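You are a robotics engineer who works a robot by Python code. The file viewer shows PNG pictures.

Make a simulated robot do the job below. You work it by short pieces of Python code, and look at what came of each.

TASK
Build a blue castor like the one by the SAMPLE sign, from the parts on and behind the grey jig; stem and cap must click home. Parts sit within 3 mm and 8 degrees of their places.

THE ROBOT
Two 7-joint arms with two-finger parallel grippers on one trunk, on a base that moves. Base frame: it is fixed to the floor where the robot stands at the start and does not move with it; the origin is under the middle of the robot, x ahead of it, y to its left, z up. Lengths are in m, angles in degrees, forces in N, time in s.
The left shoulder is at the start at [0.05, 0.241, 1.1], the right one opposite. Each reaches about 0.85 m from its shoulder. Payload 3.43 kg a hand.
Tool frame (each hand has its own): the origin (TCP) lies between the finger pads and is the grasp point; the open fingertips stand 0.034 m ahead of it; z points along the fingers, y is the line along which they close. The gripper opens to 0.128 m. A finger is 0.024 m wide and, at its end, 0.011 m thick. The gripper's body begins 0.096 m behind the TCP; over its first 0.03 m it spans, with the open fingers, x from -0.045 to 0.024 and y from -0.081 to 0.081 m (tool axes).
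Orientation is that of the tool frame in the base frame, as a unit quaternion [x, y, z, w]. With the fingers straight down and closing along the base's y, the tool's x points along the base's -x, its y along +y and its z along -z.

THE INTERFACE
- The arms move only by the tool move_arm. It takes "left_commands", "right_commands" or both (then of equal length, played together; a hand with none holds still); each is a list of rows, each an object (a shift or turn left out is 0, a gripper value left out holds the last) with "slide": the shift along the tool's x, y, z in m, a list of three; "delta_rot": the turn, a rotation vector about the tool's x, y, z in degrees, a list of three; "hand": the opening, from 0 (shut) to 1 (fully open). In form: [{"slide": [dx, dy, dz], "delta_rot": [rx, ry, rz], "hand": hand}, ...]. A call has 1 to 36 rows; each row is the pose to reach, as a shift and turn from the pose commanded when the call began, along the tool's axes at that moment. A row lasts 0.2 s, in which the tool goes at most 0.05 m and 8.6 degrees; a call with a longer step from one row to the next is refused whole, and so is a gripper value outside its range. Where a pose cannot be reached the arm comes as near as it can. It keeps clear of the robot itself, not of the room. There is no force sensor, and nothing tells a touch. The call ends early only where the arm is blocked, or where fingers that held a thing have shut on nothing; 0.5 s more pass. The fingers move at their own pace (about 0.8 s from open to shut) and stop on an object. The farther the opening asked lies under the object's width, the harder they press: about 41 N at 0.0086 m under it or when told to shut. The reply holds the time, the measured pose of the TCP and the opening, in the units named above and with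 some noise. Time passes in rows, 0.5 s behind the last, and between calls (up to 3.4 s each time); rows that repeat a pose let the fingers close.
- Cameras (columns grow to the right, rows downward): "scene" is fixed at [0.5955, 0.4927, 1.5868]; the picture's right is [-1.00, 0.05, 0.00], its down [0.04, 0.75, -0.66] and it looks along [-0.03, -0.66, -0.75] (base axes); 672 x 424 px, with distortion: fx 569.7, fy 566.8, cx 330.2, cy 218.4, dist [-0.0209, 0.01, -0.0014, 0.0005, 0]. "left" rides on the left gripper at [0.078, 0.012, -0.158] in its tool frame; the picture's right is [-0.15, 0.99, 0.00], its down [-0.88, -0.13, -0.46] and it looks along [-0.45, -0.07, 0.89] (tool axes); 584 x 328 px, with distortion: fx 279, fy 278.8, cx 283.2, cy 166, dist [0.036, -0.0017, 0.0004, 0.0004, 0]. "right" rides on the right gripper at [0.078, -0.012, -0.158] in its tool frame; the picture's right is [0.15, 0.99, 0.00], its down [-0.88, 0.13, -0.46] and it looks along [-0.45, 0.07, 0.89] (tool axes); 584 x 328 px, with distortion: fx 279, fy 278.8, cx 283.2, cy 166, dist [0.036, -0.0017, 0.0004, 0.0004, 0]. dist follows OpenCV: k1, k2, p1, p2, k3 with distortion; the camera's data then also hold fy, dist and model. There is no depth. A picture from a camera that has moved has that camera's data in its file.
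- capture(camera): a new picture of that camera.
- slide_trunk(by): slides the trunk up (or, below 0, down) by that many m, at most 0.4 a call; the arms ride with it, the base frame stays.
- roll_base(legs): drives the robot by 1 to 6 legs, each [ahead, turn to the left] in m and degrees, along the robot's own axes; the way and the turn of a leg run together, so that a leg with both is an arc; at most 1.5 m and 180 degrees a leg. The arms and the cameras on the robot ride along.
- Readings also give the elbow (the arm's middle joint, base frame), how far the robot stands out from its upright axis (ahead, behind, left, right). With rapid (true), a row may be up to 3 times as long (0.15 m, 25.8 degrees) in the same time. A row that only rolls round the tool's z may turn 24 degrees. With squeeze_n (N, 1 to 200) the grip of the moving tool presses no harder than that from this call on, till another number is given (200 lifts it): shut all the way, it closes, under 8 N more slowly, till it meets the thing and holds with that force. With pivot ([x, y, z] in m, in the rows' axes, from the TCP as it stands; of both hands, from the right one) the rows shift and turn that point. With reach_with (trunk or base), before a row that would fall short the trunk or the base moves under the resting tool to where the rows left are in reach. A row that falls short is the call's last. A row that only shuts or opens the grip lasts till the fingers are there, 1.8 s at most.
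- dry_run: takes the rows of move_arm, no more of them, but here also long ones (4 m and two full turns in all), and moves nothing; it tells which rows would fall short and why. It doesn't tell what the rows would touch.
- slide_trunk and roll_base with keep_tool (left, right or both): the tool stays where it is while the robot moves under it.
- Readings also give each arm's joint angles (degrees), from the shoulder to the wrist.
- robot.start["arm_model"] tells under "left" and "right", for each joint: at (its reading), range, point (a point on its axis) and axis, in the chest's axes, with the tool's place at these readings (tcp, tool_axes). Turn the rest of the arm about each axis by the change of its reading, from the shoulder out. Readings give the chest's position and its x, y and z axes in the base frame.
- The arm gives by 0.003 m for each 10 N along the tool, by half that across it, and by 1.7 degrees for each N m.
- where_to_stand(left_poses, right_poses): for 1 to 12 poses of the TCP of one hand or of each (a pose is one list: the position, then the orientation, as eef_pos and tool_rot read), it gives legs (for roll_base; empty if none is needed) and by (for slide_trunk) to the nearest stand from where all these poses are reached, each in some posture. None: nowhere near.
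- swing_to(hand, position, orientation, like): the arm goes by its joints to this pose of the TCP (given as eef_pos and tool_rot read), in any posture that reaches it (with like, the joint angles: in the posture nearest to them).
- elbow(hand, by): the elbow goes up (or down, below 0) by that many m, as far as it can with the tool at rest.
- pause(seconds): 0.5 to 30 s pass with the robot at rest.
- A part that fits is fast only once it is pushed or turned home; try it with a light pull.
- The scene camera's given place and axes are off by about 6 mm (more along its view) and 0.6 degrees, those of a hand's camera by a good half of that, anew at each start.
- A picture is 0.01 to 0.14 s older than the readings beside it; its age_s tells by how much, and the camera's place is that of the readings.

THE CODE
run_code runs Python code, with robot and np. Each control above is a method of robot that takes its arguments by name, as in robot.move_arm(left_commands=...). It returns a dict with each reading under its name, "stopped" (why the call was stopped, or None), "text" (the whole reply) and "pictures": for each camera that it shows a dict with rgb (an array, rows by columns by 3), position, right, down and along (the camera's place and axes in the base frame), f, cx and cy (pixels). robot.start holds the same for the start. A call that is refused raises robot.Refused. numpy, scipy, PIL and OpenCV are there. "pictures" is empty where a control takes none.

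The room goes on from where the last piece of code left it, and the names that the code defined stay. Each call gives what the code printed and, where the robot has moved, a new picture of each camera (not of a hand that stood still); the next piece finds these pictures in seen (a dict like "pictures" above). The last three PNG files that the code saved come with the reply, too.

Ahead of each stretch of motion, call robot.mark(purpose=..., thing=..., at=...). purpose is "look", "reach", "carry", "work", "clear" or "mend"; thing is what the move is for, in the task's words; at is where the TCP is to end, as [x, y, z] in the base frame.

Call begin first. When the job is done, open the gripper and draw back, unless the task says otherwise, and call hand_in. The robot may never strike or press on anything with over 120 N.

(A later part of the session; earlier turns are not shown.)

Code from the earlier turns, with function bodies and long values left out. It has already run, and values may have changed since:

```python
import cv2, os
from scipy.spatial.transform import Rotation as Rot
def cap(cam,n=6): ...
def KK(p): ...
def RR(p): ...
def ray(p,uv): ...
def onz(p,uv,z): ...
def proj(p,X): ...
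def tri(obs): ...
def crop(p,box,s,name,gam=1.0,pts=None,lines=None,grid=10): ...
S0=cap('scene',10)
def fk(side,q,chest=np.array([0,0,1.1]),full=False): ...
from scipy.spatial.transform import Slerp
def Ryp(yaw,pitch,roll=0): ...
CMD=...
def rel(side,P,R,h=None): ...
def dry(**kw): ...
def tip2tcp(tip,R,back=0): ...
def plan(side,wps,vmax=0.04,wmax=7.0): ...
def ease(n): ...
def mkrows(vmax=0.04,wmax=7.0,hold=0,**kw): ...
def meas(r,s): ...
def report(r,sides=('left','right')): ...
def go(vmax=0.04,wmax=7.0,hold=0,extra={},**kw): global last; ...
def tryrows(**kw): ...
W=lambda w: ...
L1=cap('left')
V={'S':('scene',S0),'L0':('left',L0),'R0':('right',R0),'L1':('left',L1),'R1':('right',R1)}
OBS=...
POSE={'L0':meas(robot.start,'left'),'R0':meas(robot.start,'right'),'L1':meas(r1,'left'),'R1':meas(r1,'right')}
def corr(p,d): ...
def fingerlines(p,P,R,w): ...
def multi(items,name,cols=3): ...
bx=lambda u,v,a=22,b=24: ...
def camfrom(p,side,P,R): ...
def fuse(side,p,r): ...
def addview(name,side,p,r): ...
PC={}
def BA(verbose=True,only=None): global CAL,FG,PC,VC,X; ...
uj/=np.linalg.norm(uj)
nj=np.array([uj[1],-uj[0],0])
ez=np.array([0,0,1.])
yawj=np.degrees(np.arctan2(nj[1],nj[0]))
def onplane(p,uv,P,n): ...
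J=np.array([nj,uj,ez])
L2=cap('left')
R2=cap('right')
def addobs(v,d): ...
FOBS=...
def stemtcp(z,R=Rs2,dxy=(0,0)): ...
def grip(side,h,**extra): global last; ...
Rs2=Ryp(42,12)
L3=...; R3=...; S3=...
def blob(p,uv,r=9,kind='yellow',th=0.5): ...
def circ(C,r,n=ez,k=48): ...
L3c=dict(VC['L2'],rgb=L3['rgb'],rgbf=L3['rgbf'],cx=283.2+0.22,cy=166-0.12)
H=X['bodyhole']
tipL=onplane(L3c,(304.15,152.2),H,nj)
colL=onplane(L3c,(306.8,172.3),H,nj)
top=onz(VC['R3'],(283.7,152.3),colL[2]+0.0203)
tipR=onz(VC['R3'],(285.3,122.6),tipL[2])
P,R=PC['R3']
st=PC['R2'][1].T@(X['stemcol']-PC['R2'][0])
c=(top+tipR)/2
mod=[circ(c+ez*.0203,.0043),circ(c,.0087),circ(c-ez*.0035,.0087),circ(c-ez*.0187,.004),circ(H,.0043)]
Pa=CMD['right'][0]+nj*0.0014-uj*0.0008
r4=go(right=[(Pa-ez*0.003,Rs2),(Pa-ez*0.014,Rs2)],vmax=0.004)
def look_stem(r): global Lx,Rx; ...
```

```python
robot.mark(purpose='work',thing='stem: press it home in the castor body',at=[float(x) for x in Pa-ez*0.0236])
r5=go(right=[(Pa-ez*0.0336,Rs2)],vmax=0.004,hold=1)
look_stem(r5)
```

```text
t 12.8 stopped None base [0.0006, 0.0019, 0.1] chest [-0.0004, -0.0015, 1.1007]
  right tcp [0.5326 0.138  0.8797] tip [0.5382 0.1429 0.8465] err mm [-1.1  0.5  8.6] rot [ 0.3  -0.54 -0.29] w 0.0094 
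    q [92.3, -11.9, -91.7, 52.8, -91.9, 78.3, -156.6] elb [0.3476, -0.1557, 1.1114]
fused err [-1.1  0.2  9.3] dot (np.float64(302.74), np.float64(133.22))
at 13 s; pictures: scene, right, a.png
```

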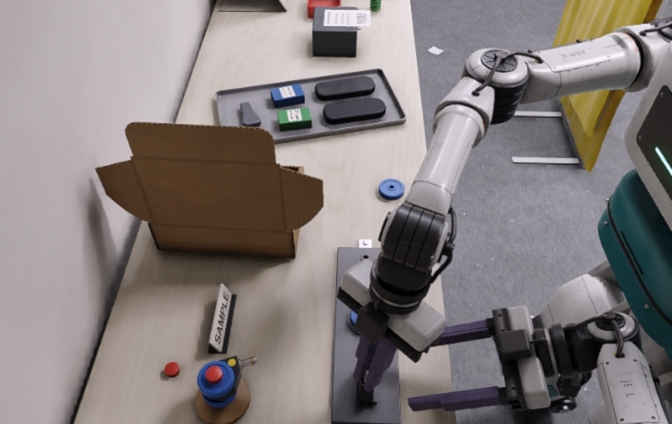

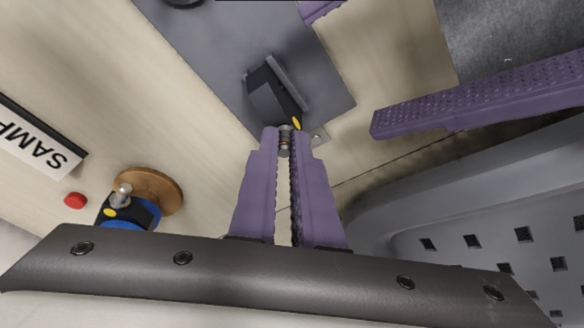

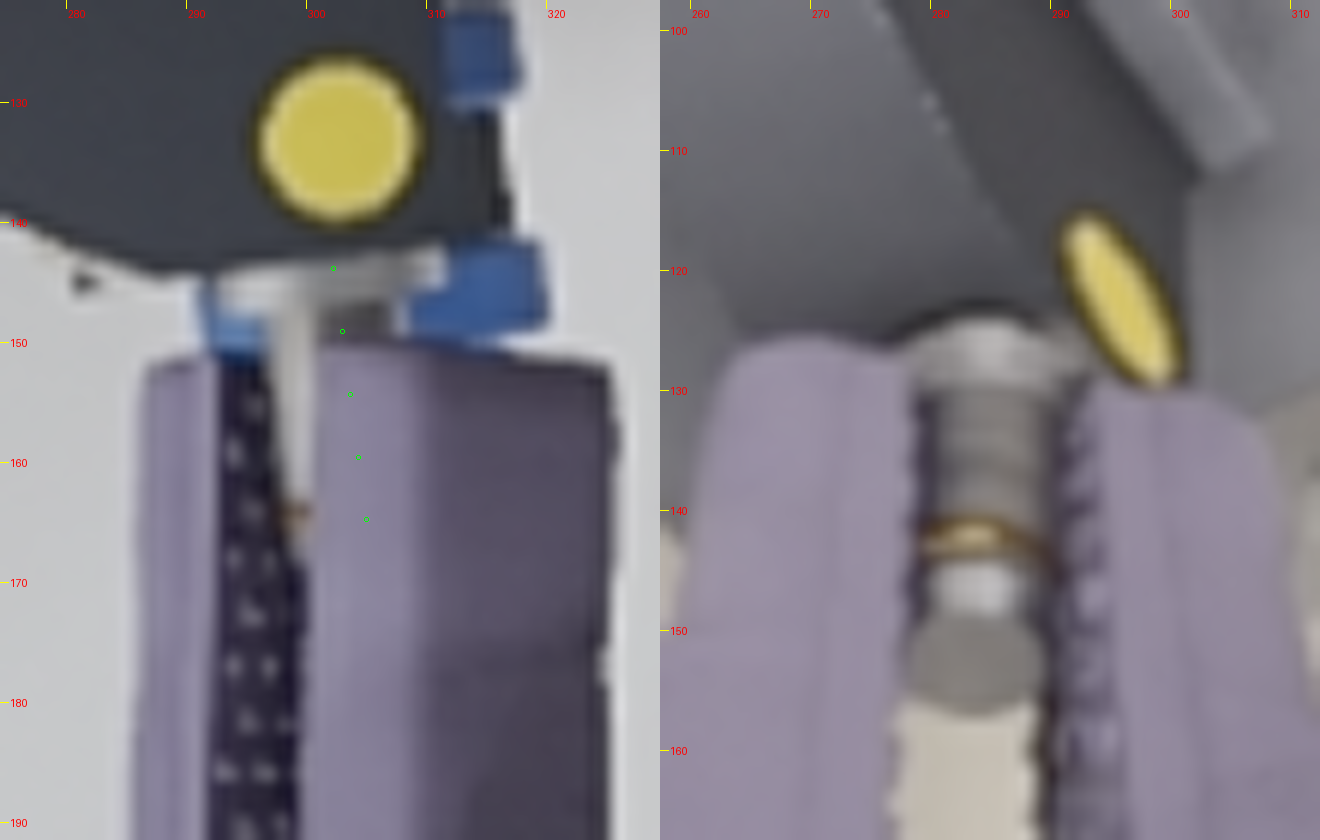

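```python
robot.mark(purpose='work',thing='stem: light pull to check that it clicked home',at=[float(x) for x in Pa-ez*0.0195])
r6=go(right=[(Pa-ez*0.0195,Rs2)],vmax=0.006)
look_stem(r6)
```

```text
t 13.9 stopped None base [0.0006, 0.0019, 0.1] chest [0.0002, 0.001, 1.0994]
  right tcp [0.5339 0.137  0.8844] tip [0.5392 0.1418 0.8512] err mm [ 0.2 -0.5 -0.8] rot [ 0.13 -0.12 -0.17] w 0.0094 
    q [92.8, -11.7, -91.4, 53.0, -91.5, 78.8, -156.7] elb [0.3463, -0.159, 1.1131]
fused err [ 0.4 -1.2 -0.4] dot (np.float64(302.19), np.float64(137.04))
at 14 s; pictures: scene, right, a.png
```

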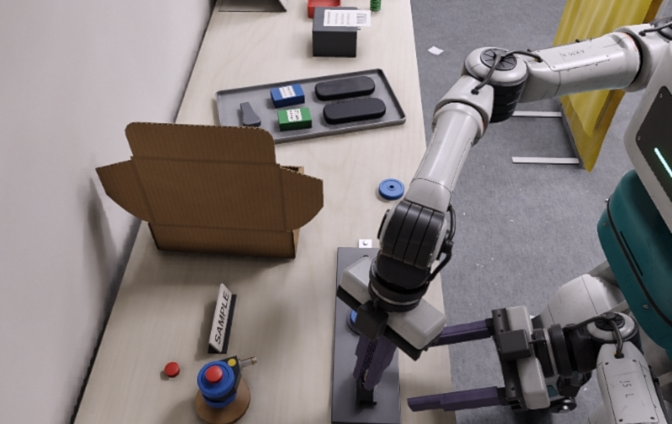

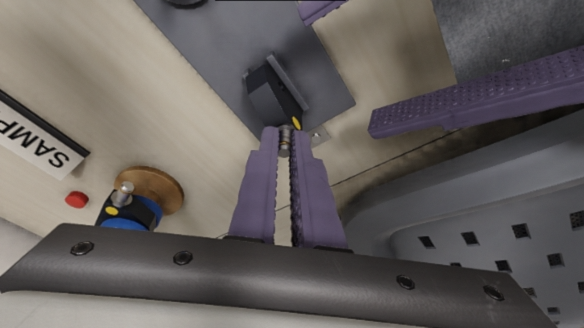

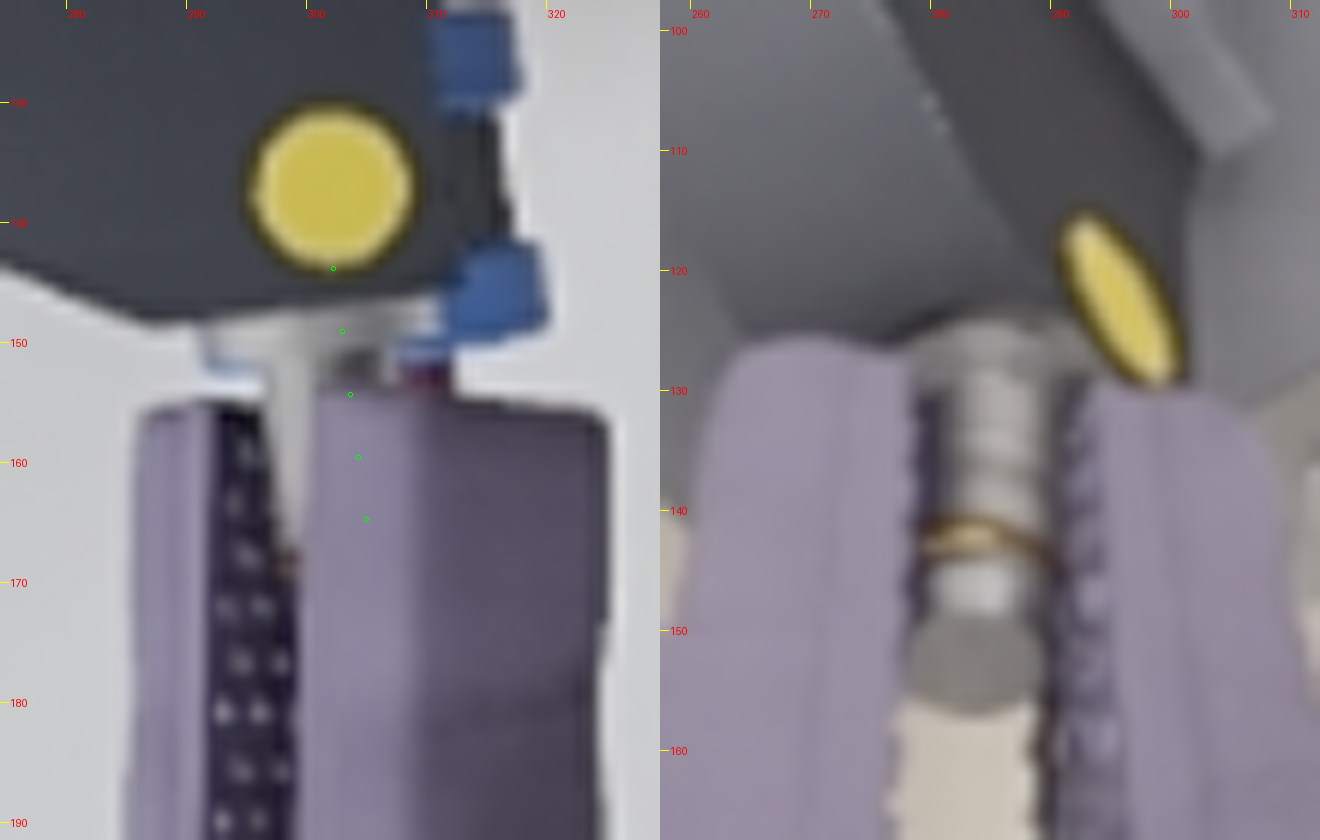

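```python
Pd=Pa-ez*0.023
robot.mark(purpose='work',thing='stem: ease the pull and seat the castor body again',at=[float(x) for x in Pd])
go(right=[(Pd,Rs2)],vmax=0.004)
robot.mark(purpose='clear',thing='stem',at=[float(x) for x in Pd+ez*0.05])
grip('right',W(0.03))
Rw=Ryp(0,0)
Wh=X['wheelhole'];print(Wh)
pw=np.array([Wh[0],Wh[1],0.835+0.034])
path=[(Pd+[-0.004,-0.004,0.04],Rs2,W(0.03)),([0.495,0.04,0.955],Ryp(28,9),W(0.05)),([0.45,-0.22,0.93],Ryp(3,1),W(0.075)),(pw,Rw,W(0.075))]
tryrows(right=path)
robot.mark(purpose='reach',thing='loose blue wheel',at=[float(x) for x in pw])
r7=go(right=path)
R7=cap('right');L7=cap('left');S7=cap('scene');addview('R7','right',R7,r7)
print(blob(L7,(303,134),8),blob(L7,(275,109),8,'bright'),blob(L2,(275,109),8,'bright'))
crop(L7,(230,75,350,180),10,'a.png',0.6)
u,v=proj(VC['R7'],Wh)[0]
crop(VC['R7'],bx(u,v,55,50),10,'b.png',0.8,lines=[proj(VC['R7'],circ(Wh,.025)),proj(VC['R7'],circ(Wh,.0043))])
```

```text
t 14.4 stopped None base [0.0006, 0.0019, 0.1] chest [0.0003, 0.0009, 1.0995]
  right tcp [0.5319 0.1368 0.8812] tip [0.5373 0.1415 0.848 ] err mm [-1.8 -0.7 -0.5] rot [ 0.02 -0.16 -0.18] w 0.0094 
    q [92.5, -11.7, -91.6, 53.0, -91.6, 78.5, -156.7] elb [0.3492, -0.1566, 1.1102]
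t 15.2 stopped None base [0.0006, 0.0019, 0.1] chest [0.0002, 0.0009, 1.0995]
  right tcp [0.5319 0.1368 0.8813] tip [0.5372 0.1416 0.8481] err mm [-1.8 -0.7 -0.4] rot [ 0.13 -0.12 -0.17] w 0.0295 
    q [92.5, -11.7, -91.6, 53.0, -91.6, 78.5, -156.7] elb [0.3492, -0.1566, 1.1102]
[ 0.4468 -0.2811  0.7932]
16 every row is in reach
t 18.8 stopped None base [0.0006, 0.0019, 0.1] chest [0.0002, 0.0009, 1.0991]
  right tcp [ 0.4473 -0.2817  0.869 ] tip [ 0.4474 -0.2816  0.835 ] err mm [ 0.5 -0.6  0. ] rot [ 0.11 -0.11  0.23] w 0.0747 
    q [94.3, 57.8, -94.5, 106.2, -88.1, 88.2, -132.0] elb [0.2304, -0.4895, 1.1118]
((np.float64(301.67), np.float64(133.85)), array([12.2625, 12.3332])) ((np.float64(274.18), np.float64(109.56)), array([7.8568, 9.5884])) ((np.float64(275.49), np.float64(109.52)), array([7.6357, 9.5723]))
at 19 s; pictures: scene, right, a.png, b.png
```

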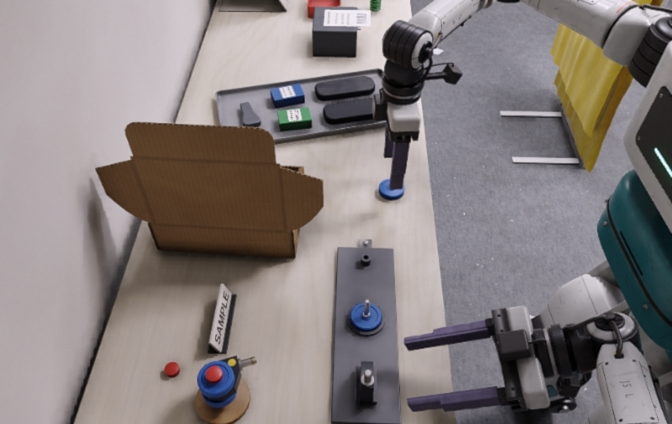

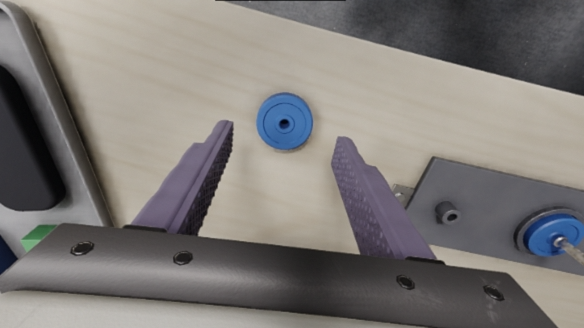

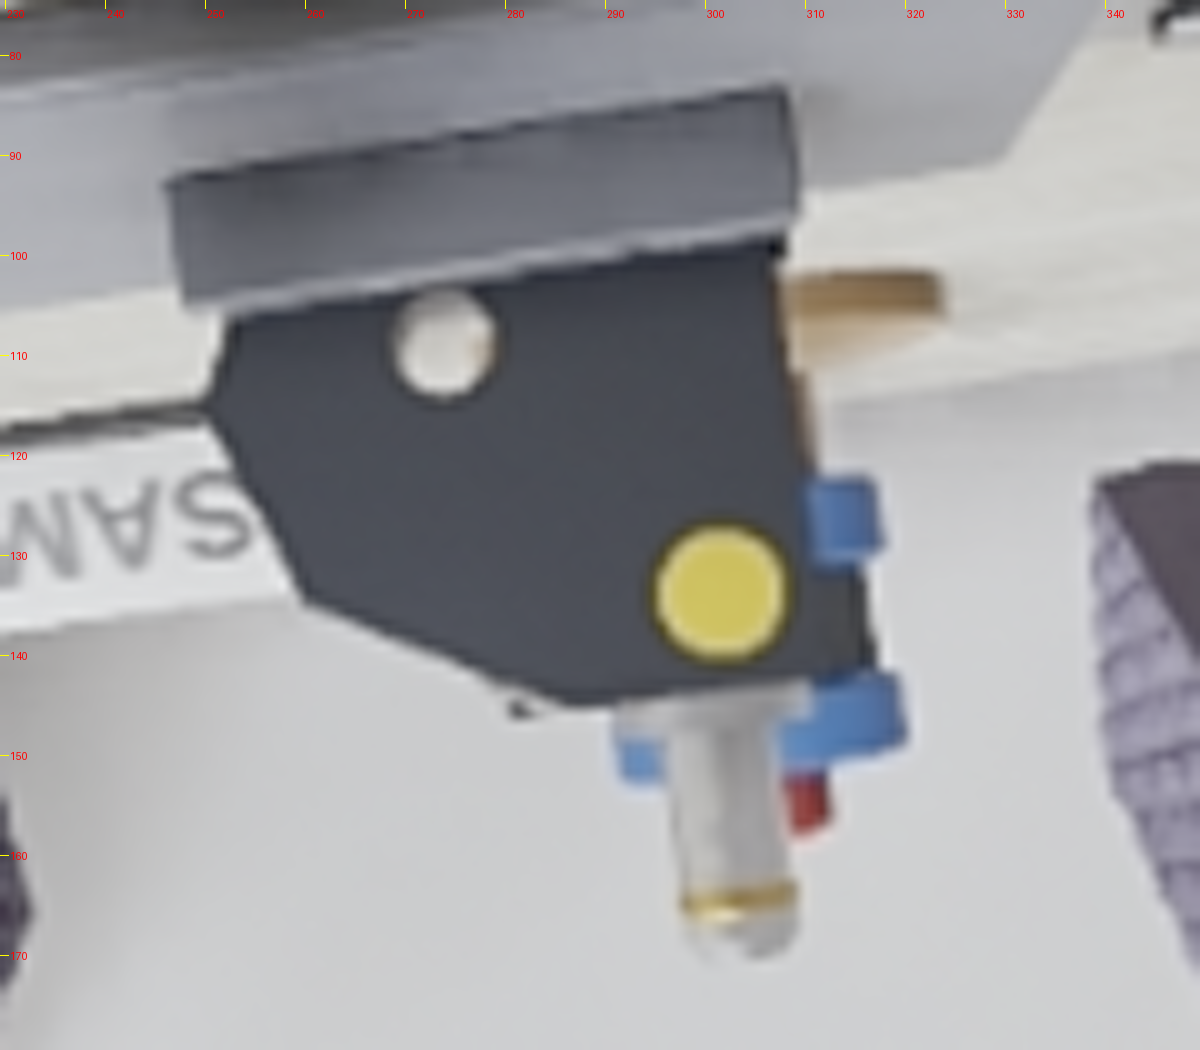

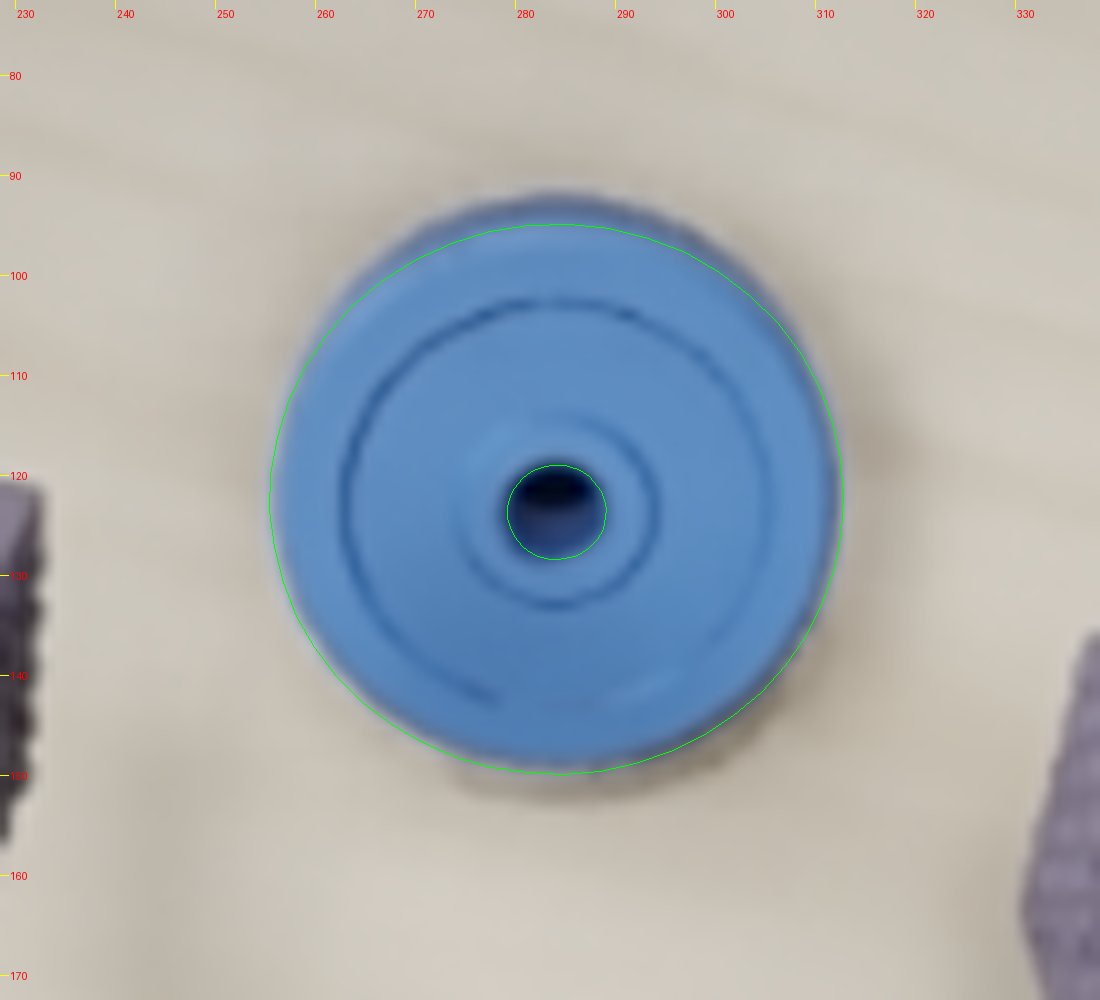

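```python
Rb2=Ryp(yawj-0.2,68.1)
tipB=X['bodyhole']+nj*0.0062+uj*(-0.0172);tipB[2]=0.8118
offL=np.array([-1.4,-0.4,0.2])*1e-3
pl=tip2tcp(tipB,Rb2)+offL
robot.mark(purpose='reach',thing='castor body',at=[float(x) for x in pl])
r8=go(left=[(pl,Rb2,W(0.07))],vmax=0.025)
L8=cap('left');S8=cap('scene');addview('L8','left',L8,r8)
print(J@(POSE['L8'][0]+0.034*POSE['L8'][1][:,2]-X['bodyhole']))
crop(VC['L8'],(205,80,365,200),8,'a.png',0.6,pts=proj(VC['L8'],list(X.values())))
crop(S8,(335,345,415,420),12,'b.png',0.5)
```

```text
t 20.3 stopped None base [0.0006, 0.0019, 0.1] chest [0.0003, 0.0009, 1.099]
  left tcp [0.5085 0.1261 0.8248] tip [0.5399 0.1233 0.8121] err mm [1.1 1.4 0.1] rot [0.23 0.04 0.02] w 0.0716 
    q [82.7, 36.2, -123.6, 124.8, -8.1, -82.2, 115.1] elb [0.3104, 0.4118, 1.0556]
[ 0.0044 -0.0166 -0.0274]
at 20 s; pictures: scene, left, a.png, b.png
```

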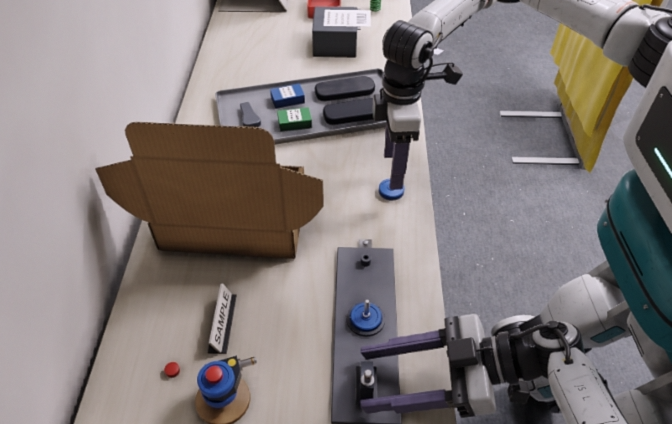

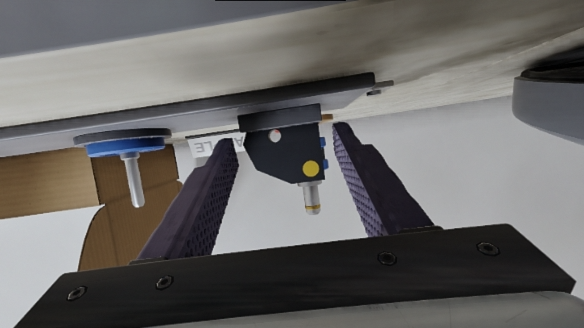

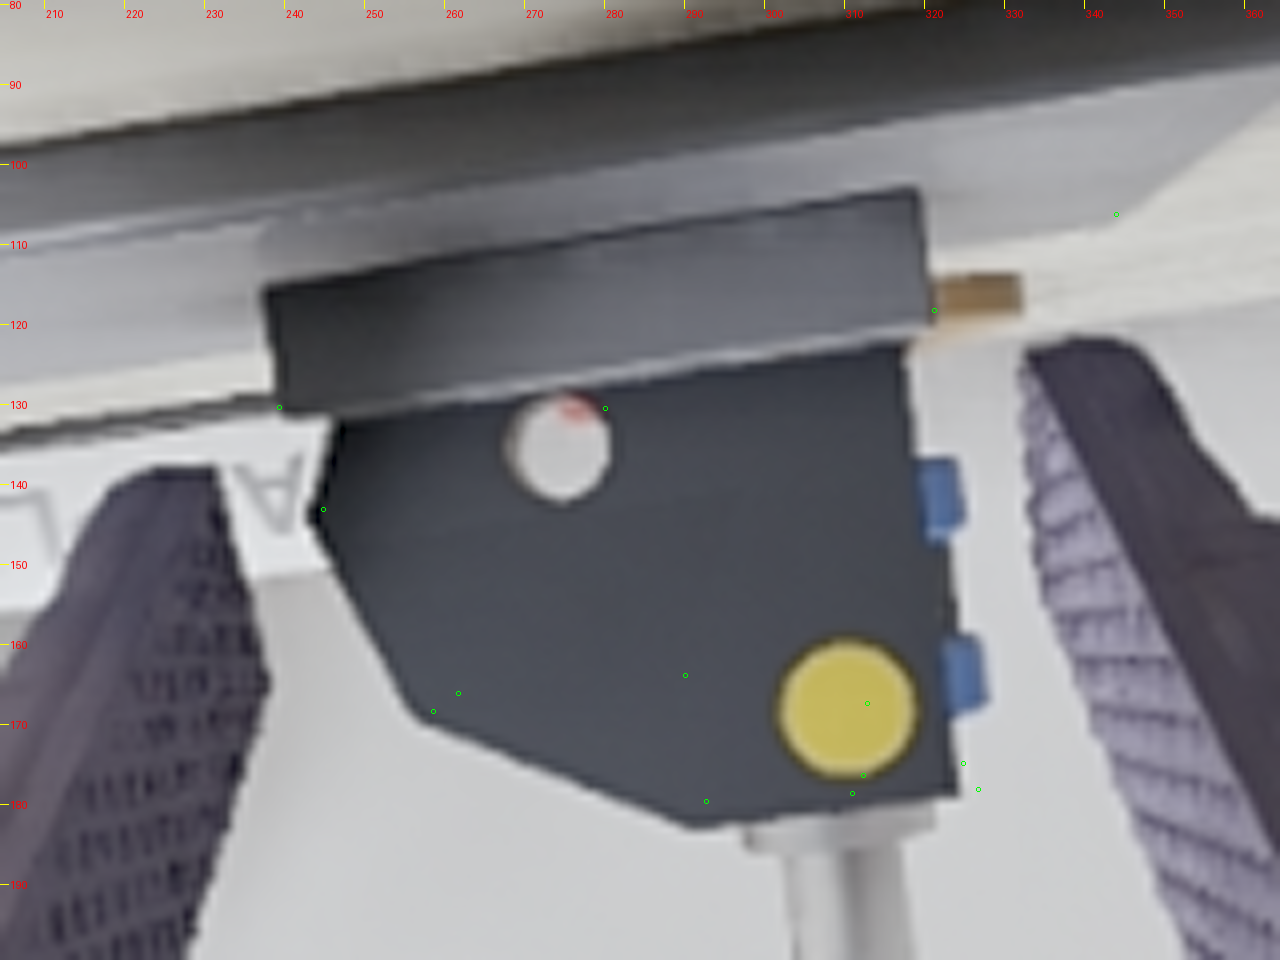

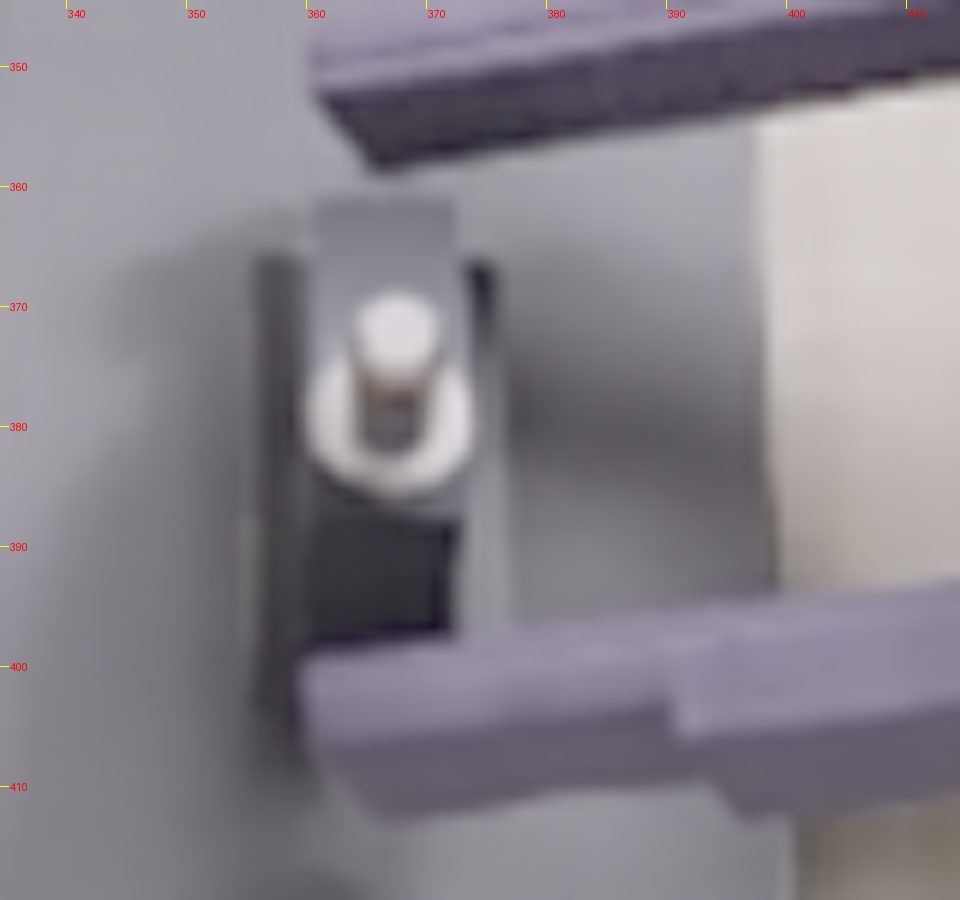

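```python
addobs('L8',{'wall_r':(239.3,131.2),'wall_l':(321.3,119.3),'jig_fl':(343.8,107.2)})
FOBS+=[('L8','L8',1,-1,(231.6,137.5)),('L8','L8',-1,-1,(238.4,165.3)),('L8','L8',1,1,(332,123.3)),('S','L8',1,-1,(365.3,359.3)),('S','L8',-1,-1,(360.4,352.3))]
r9=grip('left',0,squeeze_n=28)
L9=cap('left');addview('L9','left',L9,r9)
print(blob(L8,(310,168),11),blob(L9,(310,168),11))
multi([(L9,(225,110,345,200),6,.6),(L8,(70,120,190,210),6,.7)],'a.png',2)
crop(L8,(105,140,165,215),12,'b.png',.8,lines=[proj(VC['L8'],circ(X['axletop'],.003)),proj(VC['L8'],circ(X['collar'],.0055))])
```

```text
t 21.5 stopped None base [0.0006, 0.0019, 0.1] chest [0.0002, 0.0009, 1.099]
  left tcp [0.5083 0.1261 0.8247] tip [0.5397 0.1233 0.812 ] err mm [0.9 1.4 0. ] rot [0.23 0.04 0.02] w 0.0536 
    q [82.7, 36.2, -123.6, 124.8, -8.1, -82.2, 115.1] elb [0.3039, 0.4092, 1.0564]
((np.float64(310.47), np.float64(168.21)), array([16.0059, 16.1905])) ((np.float64(311.38), np.float64(168.51)), array([15.9407, 16.1429]))
at 22 s; pictures: scene, left, a.png, b.png
```

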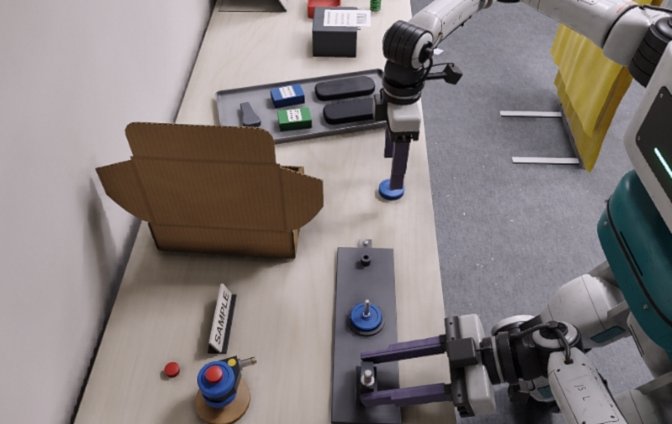

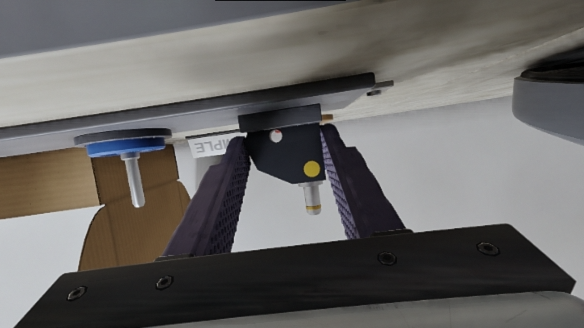

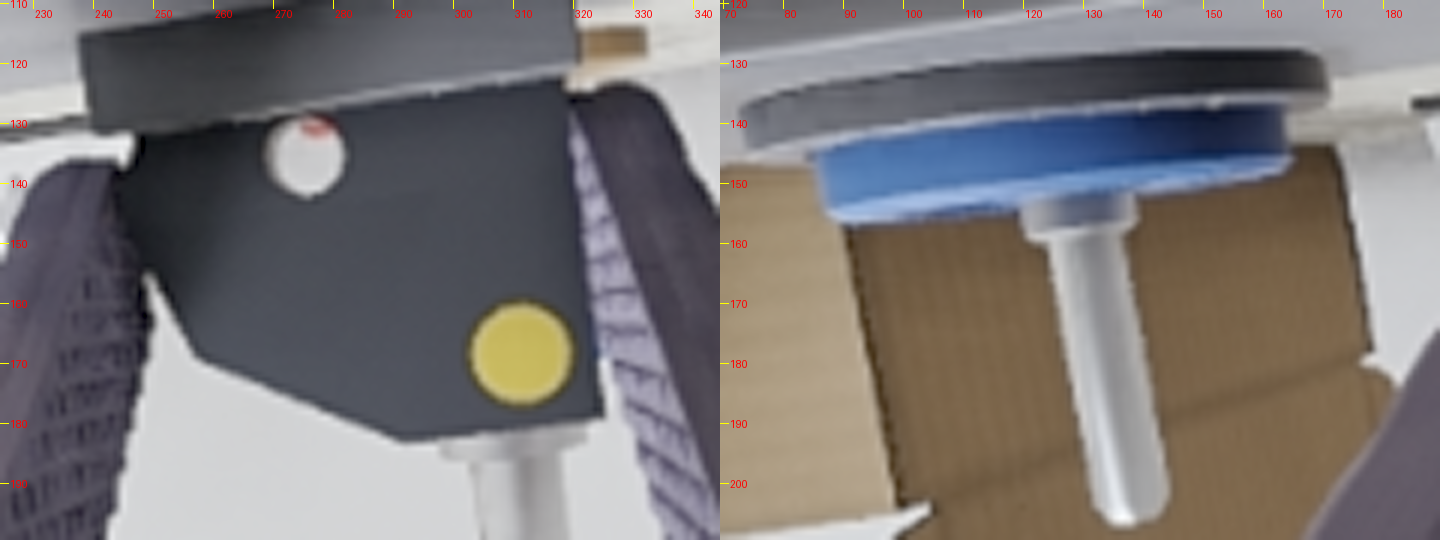

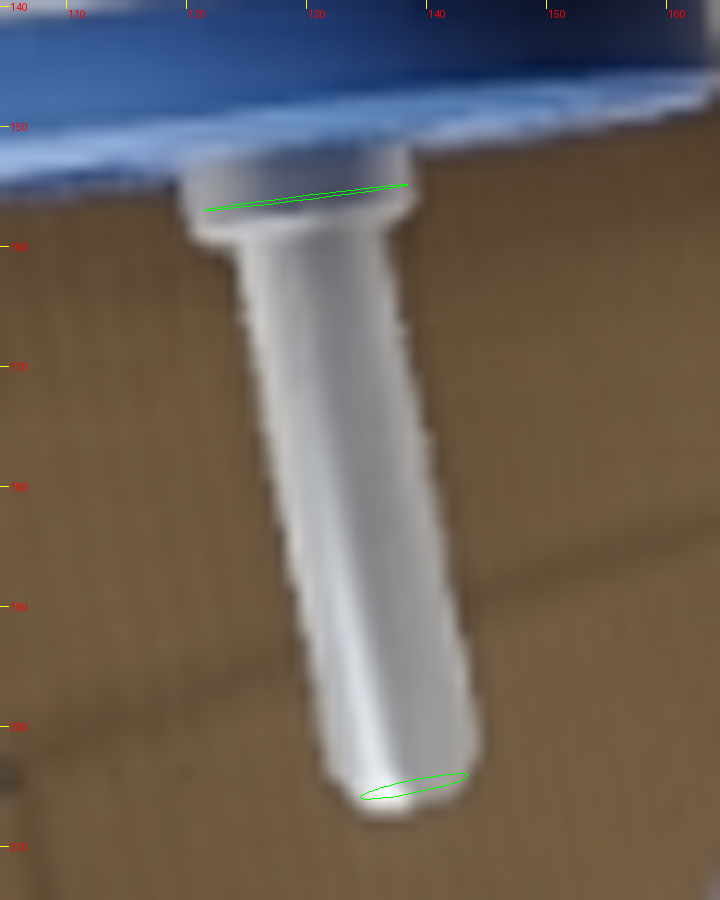

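```python
addobs('L8',{'axletop':(138.2,206.4),'collar':(129.9,158.2)})
OBS['axletop']['L2']=(168.2,165.8)
addobs('R7',{'wheelhole':(284.0,123.5)})
del V['L9']
BA(only=['L8','R7'])
L9c=dict(VC['L8'],rgb=L9['rgb'],rgbf=L9['rgbf'])
P,R=PC['L8']
boreN=onplane(L9c,(275.3,135.4),X['body_c1'],nj);print('bore',J@(boreN-X['bodyhole']))
boreT=R.T@(boreN+nj*0.0178-P);axT=R.T@nj;print('bore lower end, axis in tool',boreT,axT)
AX=(X['axletop']+X['collar'])/2
Rc=Ryp(60,-21.9)
print('axis then',Rc@axT)
def bodytcp(z,R=Rc): return np.array([AX[0],AX[1],z])-R@boreT
sl=Slerp([0,1],Rot.from_matrix([Rb2,Rc]))
Rm=sl(0.5).as_matrix();Rm2=sl(0.93).as_matrix()
ph=bodytcp(0.8515)+np.array([-0.0005,-0.0005,0])
path=[(pl+ez*0.028,Rb2),(np.array([0.53,0.075,0.872])-Rm@boreT,Rm),(np.array([AX[0],AX[1]+0.004,0.872])-Rm2@boreT,Rm2),(ph,Rc)]
rows,_=mkrows(left=path,vmax=0.03,wmax=7.5);t=robot.dry_run(**rows)['text'];print(len(rows['left_commands']),t)
if t.startswith('every'):
    robot.mark(purpose='carry',thing='castor body with stem onto the axle',at=[float(x) for x in ph])
    r10=go(left=path,vmax=0.03,wmax=7.5)
    L10=cap('left');S10=cap('scene');addview('L10','left',L10,r10)
    P,R=POSE['L10'];p=VC['L10']
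    print(blob(L10,(310,168),11),'bore at',P+R@boreT,'axle',X['axletop'],'axis',R@axT)
    crop(p,(245,105,305,165),16,'a.png',.6,lines=[proj(p,circ(X['axletop'],.004)),proj(p,circ(X['collar']-ez*.004,.025))])
    crop(p,(245,105,305,165),16,'b.png',.6)
    crop(p,(0,0,584,328),2,'c.png',.7,grid=20,pts=proj(p,list(X.values())))
```

```text
cost 120.51663481321651 244 finger [0.0115 0.0338 0.0014]
scene [-4.1 -2.9  6.7] [ 0.08 -0.23  0.32]
left [-1.7 -1.3 -0.2] [0.01 0.17 0.01]
right [ 1.1 -1.6 -0.1] [-0.35 -0.26 -0.01]
L0 fit-read [ 0.7 -0.3 -0. ] fit-cmd [0.9 0.1 0. ] [-0.08 -0.09 -0.02]
R0 fit-read [-0.2  0.7  0.4] fit-cmd [ 0.3 -0.3 -0.2] [ 0.17 -0.05  0.02]
L1 fit-read [-0.1 -0.5  0.3] fit-cmd [ 0.1  0.3 -0.1] [-0.11 -0.14  0.06]
R1 fit-read [-0.6 -0.1 -0. ] fit-cmd [-1.5 -1.  -1. ] [ 0.1  -0.09 -0.18]
L2 fit-read [0. 0. 0.] fit-cmd [ 1.5  0.4 -0. ] [0.01 0.17 0.19]
R2 fit-read [ 0.1 -0.1 -0.7] fit-cmd [-0.2 -0.4  0.3] [ 0.04  0.02 -0.31]
R3 fit-read [-0.3  0.3  0.3] fit-cmd [-0.8  0.   0.4] [ 0.09 -0.26 -0.12]
R7 fit-read [0.  0.1 0. ] fit-cmd [ 0.8 -0.7  0. ] [ 0.13 -0.12  0.28]
L8 fit-read [ 0.3  0.  -0.5] fit-cmd [-0.   1.2 -0.3] [ 0.26  0.11 -0.01]
finger rms 0.321339345312777
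wheelhole [ 0.4466 -0.2812  0.7932] {'S': (0.1, 0.1), 'L0': (0.0, 0.3), 'R0': (-0.1, -0.1), 'R7': (0.0, 0.0)}
axletop [0.5236 0.0094 0.8425] {'S': (0.0, 0.1), 'L0': (-0.2, -0.3), 'R0': (0.1, 0.1), 'L1': (0.0, 0.4), 'R1': (0.3, -0.1), 'L2': (-0.6, -0.7), 'R2': (0.0, 0.2), 'L8': (0.3, 0.0)}
collar [0.5236 0.0096 0.8054] {'S': (-0.0, -0.0), 'L0': (-0.2, 0.4), 'R0': (0.4, 0.3), 'L1': (0.1, -0.2), 'R1': (-0.0, 0.3), 'L2': (-0.1, 1.0), 'R2': (-0.1, -0.3), 'L8': (-0.2, -0.5)}
jig_fl [0.5876 0.1735 0.7869] {'L0': (-0.1, 0.0), 'L1': (-0.2, 0.3), 'R1': (-0.3, -0.0), 'L2': (0.1, -0.2), 'R2': (0.2, -0.1), 'L8': (0.1, -0.1)}
wall_r [0.5167 0.0976 0.7985] {'L1': (0.3, -0.6), 'R1': (0.2, 0.3), 'L2': (-0.3, -0.1), 'R2': (-0.5, 0.2), 'R3': (0.2, -0.0), 'L8': (-0.0, 0.2)}
wall_l [0.5218 0.1527 0.7984] {'L1': (-0.0, 0.0), 'R1': (0.1, 0.1), 'L2': (0.2, -0.1), 'R3': (-0.1, -0.2), 'L8': (-0.0, 0.0)}
bore [-0.0089 -0.0205 -0.0353]
bore lower end, axis in tool [ 0.0052 -0.0041  0.0406] [-0.3751  0.0036  0.927 ]
axis then [-0.002   0.0038 -1.    ]
19 every row is in reach
t 25.6 stopped None base [0.0006, 0.0019, 0.1] chest [0.0003, 0.0, 1.0991]
  left tcp [0.5299 0.0299 0.8881] tip [0.5238 0.0189 0.8565] err mm [0.4 1.6 0.9] rot [-0.07 -0.38 -0.06] w 0.0536 
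    q [85.0, 16.1, -79.0, 63.4, 102.2, -89.7, 107.3] elb [0.3536, 0.3088, 1.0765]
((np.float64(311.34), np.float64(168.59)), array([16.009 , 16.1459])) bore at [0.5235 0.0106 0.8522] axle [0.5236 0.0094 0.8425] axis [ 0.0046  0.0021 -1.    ]
at 26 s; pictures: scene, left, a.png, b.png, c.png
```

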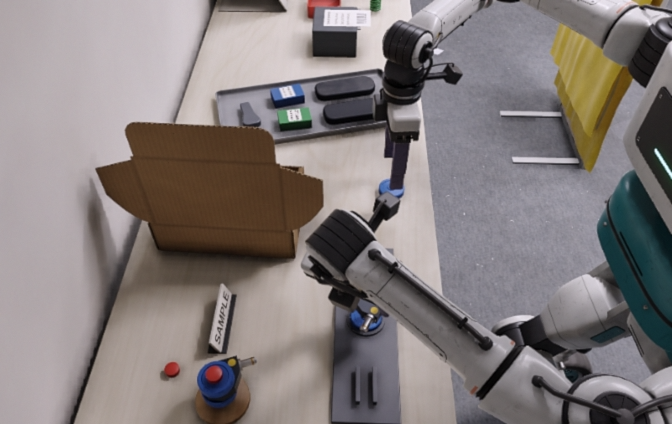

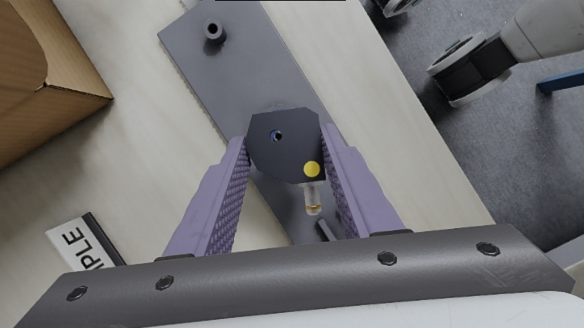

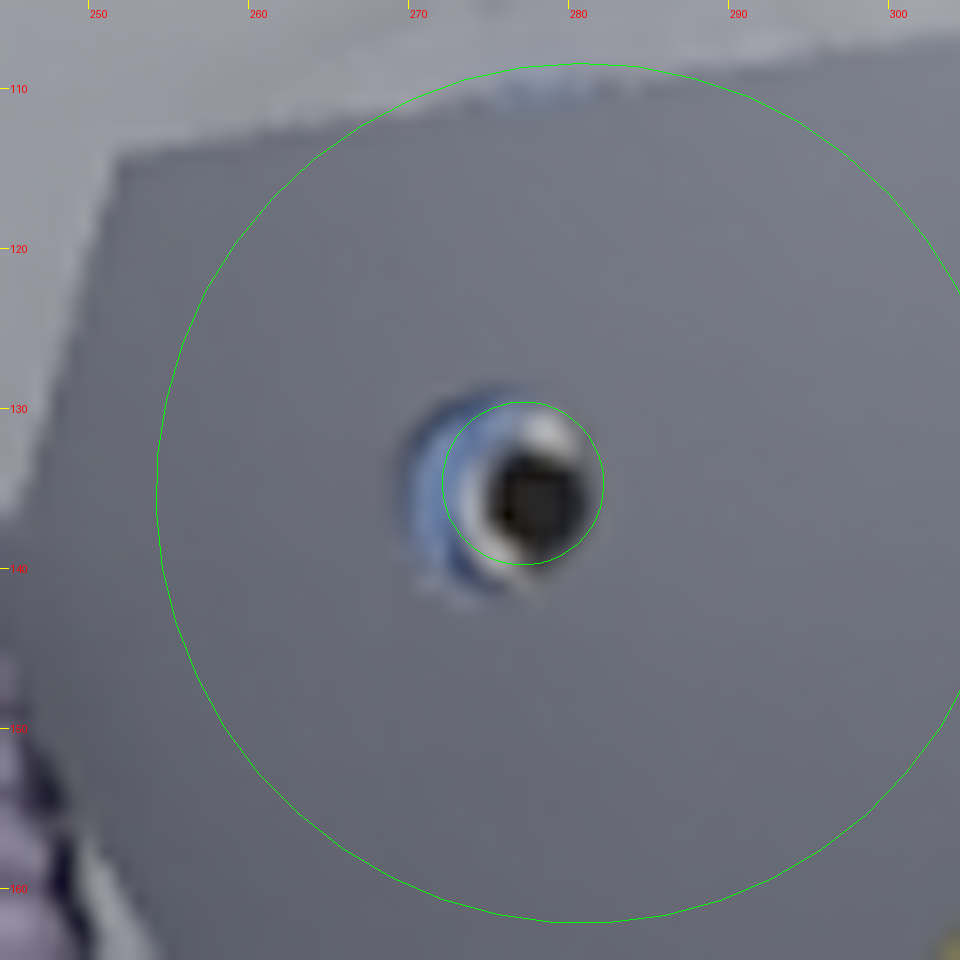

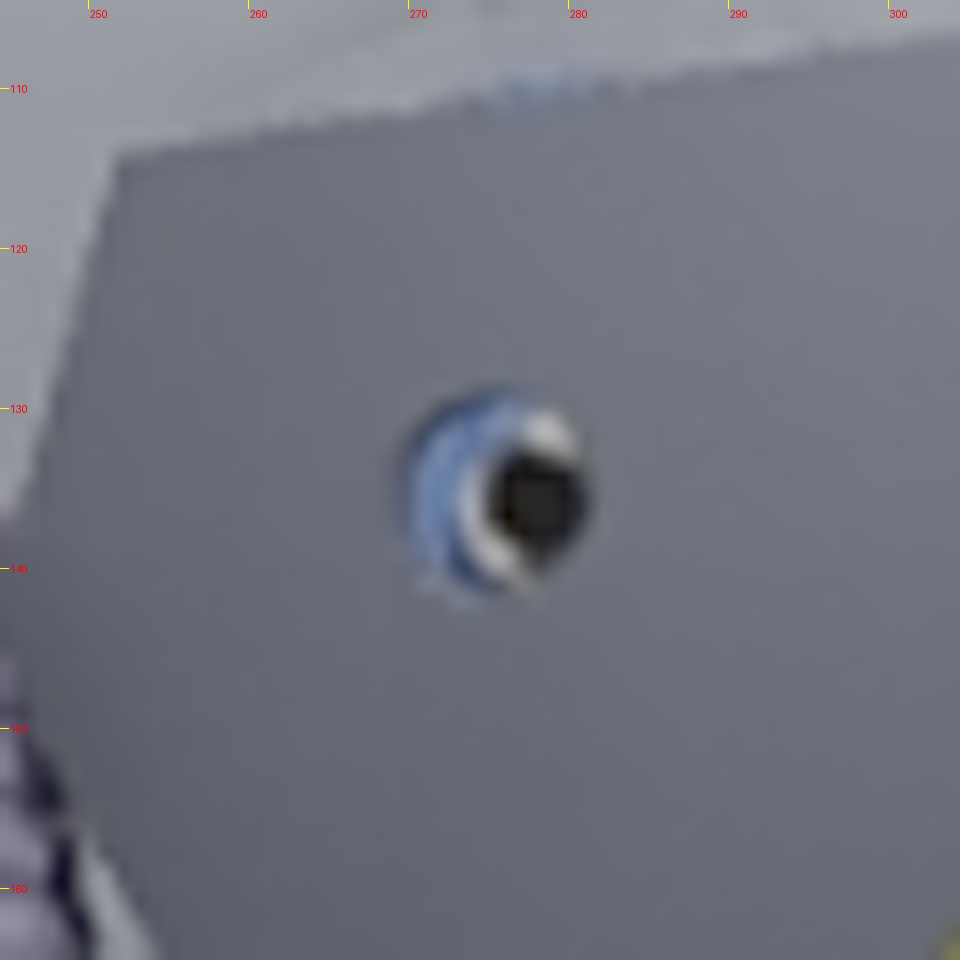

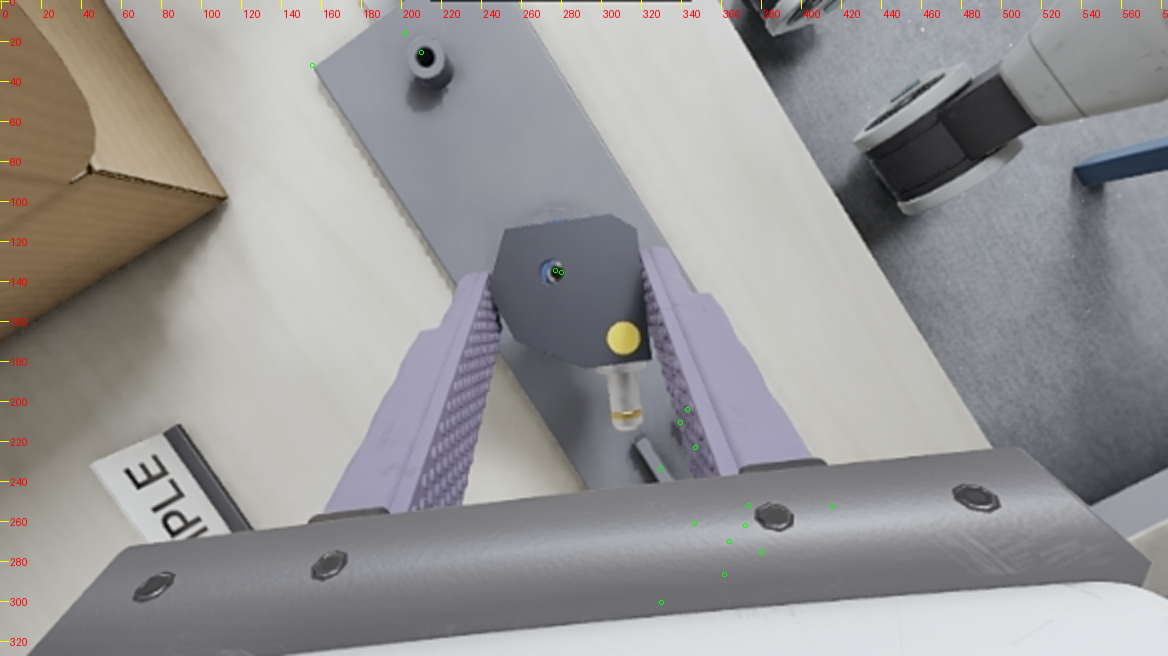

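```python
P,R=POSE['L10'];p=VC['L10']
d=onz(p,(278.3,135.7),0.8425)-(P+R@boreT);print(d);dz=d[2];d[2]=0
Pb=CMD['left'][0]+d
robot.mark(purpose='carry',thing='castor body down the axle',at=[float(x) for x in Pb-ez*0.047])
r11=go(left=[(Pb-ez*0.004,Rc),(Pb-ez*0.016,Rc)],vmax=0.005)
L11=cap('left',3);e=fuse('left',L11,r11)[0]-CMD['left'][0];print(e,blob(L11,(310,168),11))
crop(L11,(225,85,345,185),9,'a.png',.6)
b=blob(L11,(310,168),11)[0]
if e[2]<0.0022 and np.hypot(b[0]-311.34,b[1]-168.59)<0.6:
    r12=go(left=[(Pb-ez*0.047,Rc)],vmax=0.009)
    L12=cap('left',3);S12=cap('scene');e=fuse('left',L12,r12)[0]-CMD['left'][0];print(e,blob(L12,(310,168),11))
    crop(L12,(225,85,345,185),9,'b.png',.6)
    R12=cap('right')
    multi([(S12,(335,280,405,350),9,.6),(R12,(514,200,584,270),9,.6)],'c.png',2)
```

```text
[-0.0002 -0.0001 -0.0097]
t 27.2 stopped None base [0.0006, 0.0019, 0.1] chest [0.0002, -0.0001, 1.0991]
  left tcp [0.5313 0.0282 0.8717] tip [0.5249 0.0173 0.8402] err mm [ 2.  -0.   0.5] rot [ 0.06  0.08 -0.15] w 0.0536 
    q [83.5, 15.5, -79.3, 62.2, 101.4, -88.8, 106.3] elb [0.3526, 0.3036, 1.0654]
[ 0.0015 -0.0001  0.0002] ((np.float64(311.32), np.float64(168.59)), array([16.0077, 16.1075]))
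t 28.8 stopped None base [0.0006, 0.0019, 0.1] chest [0.0007, 0.0004, 1.1004]
  left tcp [0.5301 0.0282 0.8394] tip [0.5237 0.0173 0.8079] err mm [ 0.8 -0.  -0.8] rot [ 0.06  0.08 -0.15] w 0.0536 
    q [80.9, 15.5, -81.3, 61.9, 100.6, -85.5, 104.9] elb [0.3506, 0.309, 1.0528]
[ 0.0007  0.0004 -0.0008] ((np.float64(311.3), np.float64(168.57)), array([15.9748, 16.1066]))
at 29 s; pictures: scene, left, a.png, b.png, c.png
```

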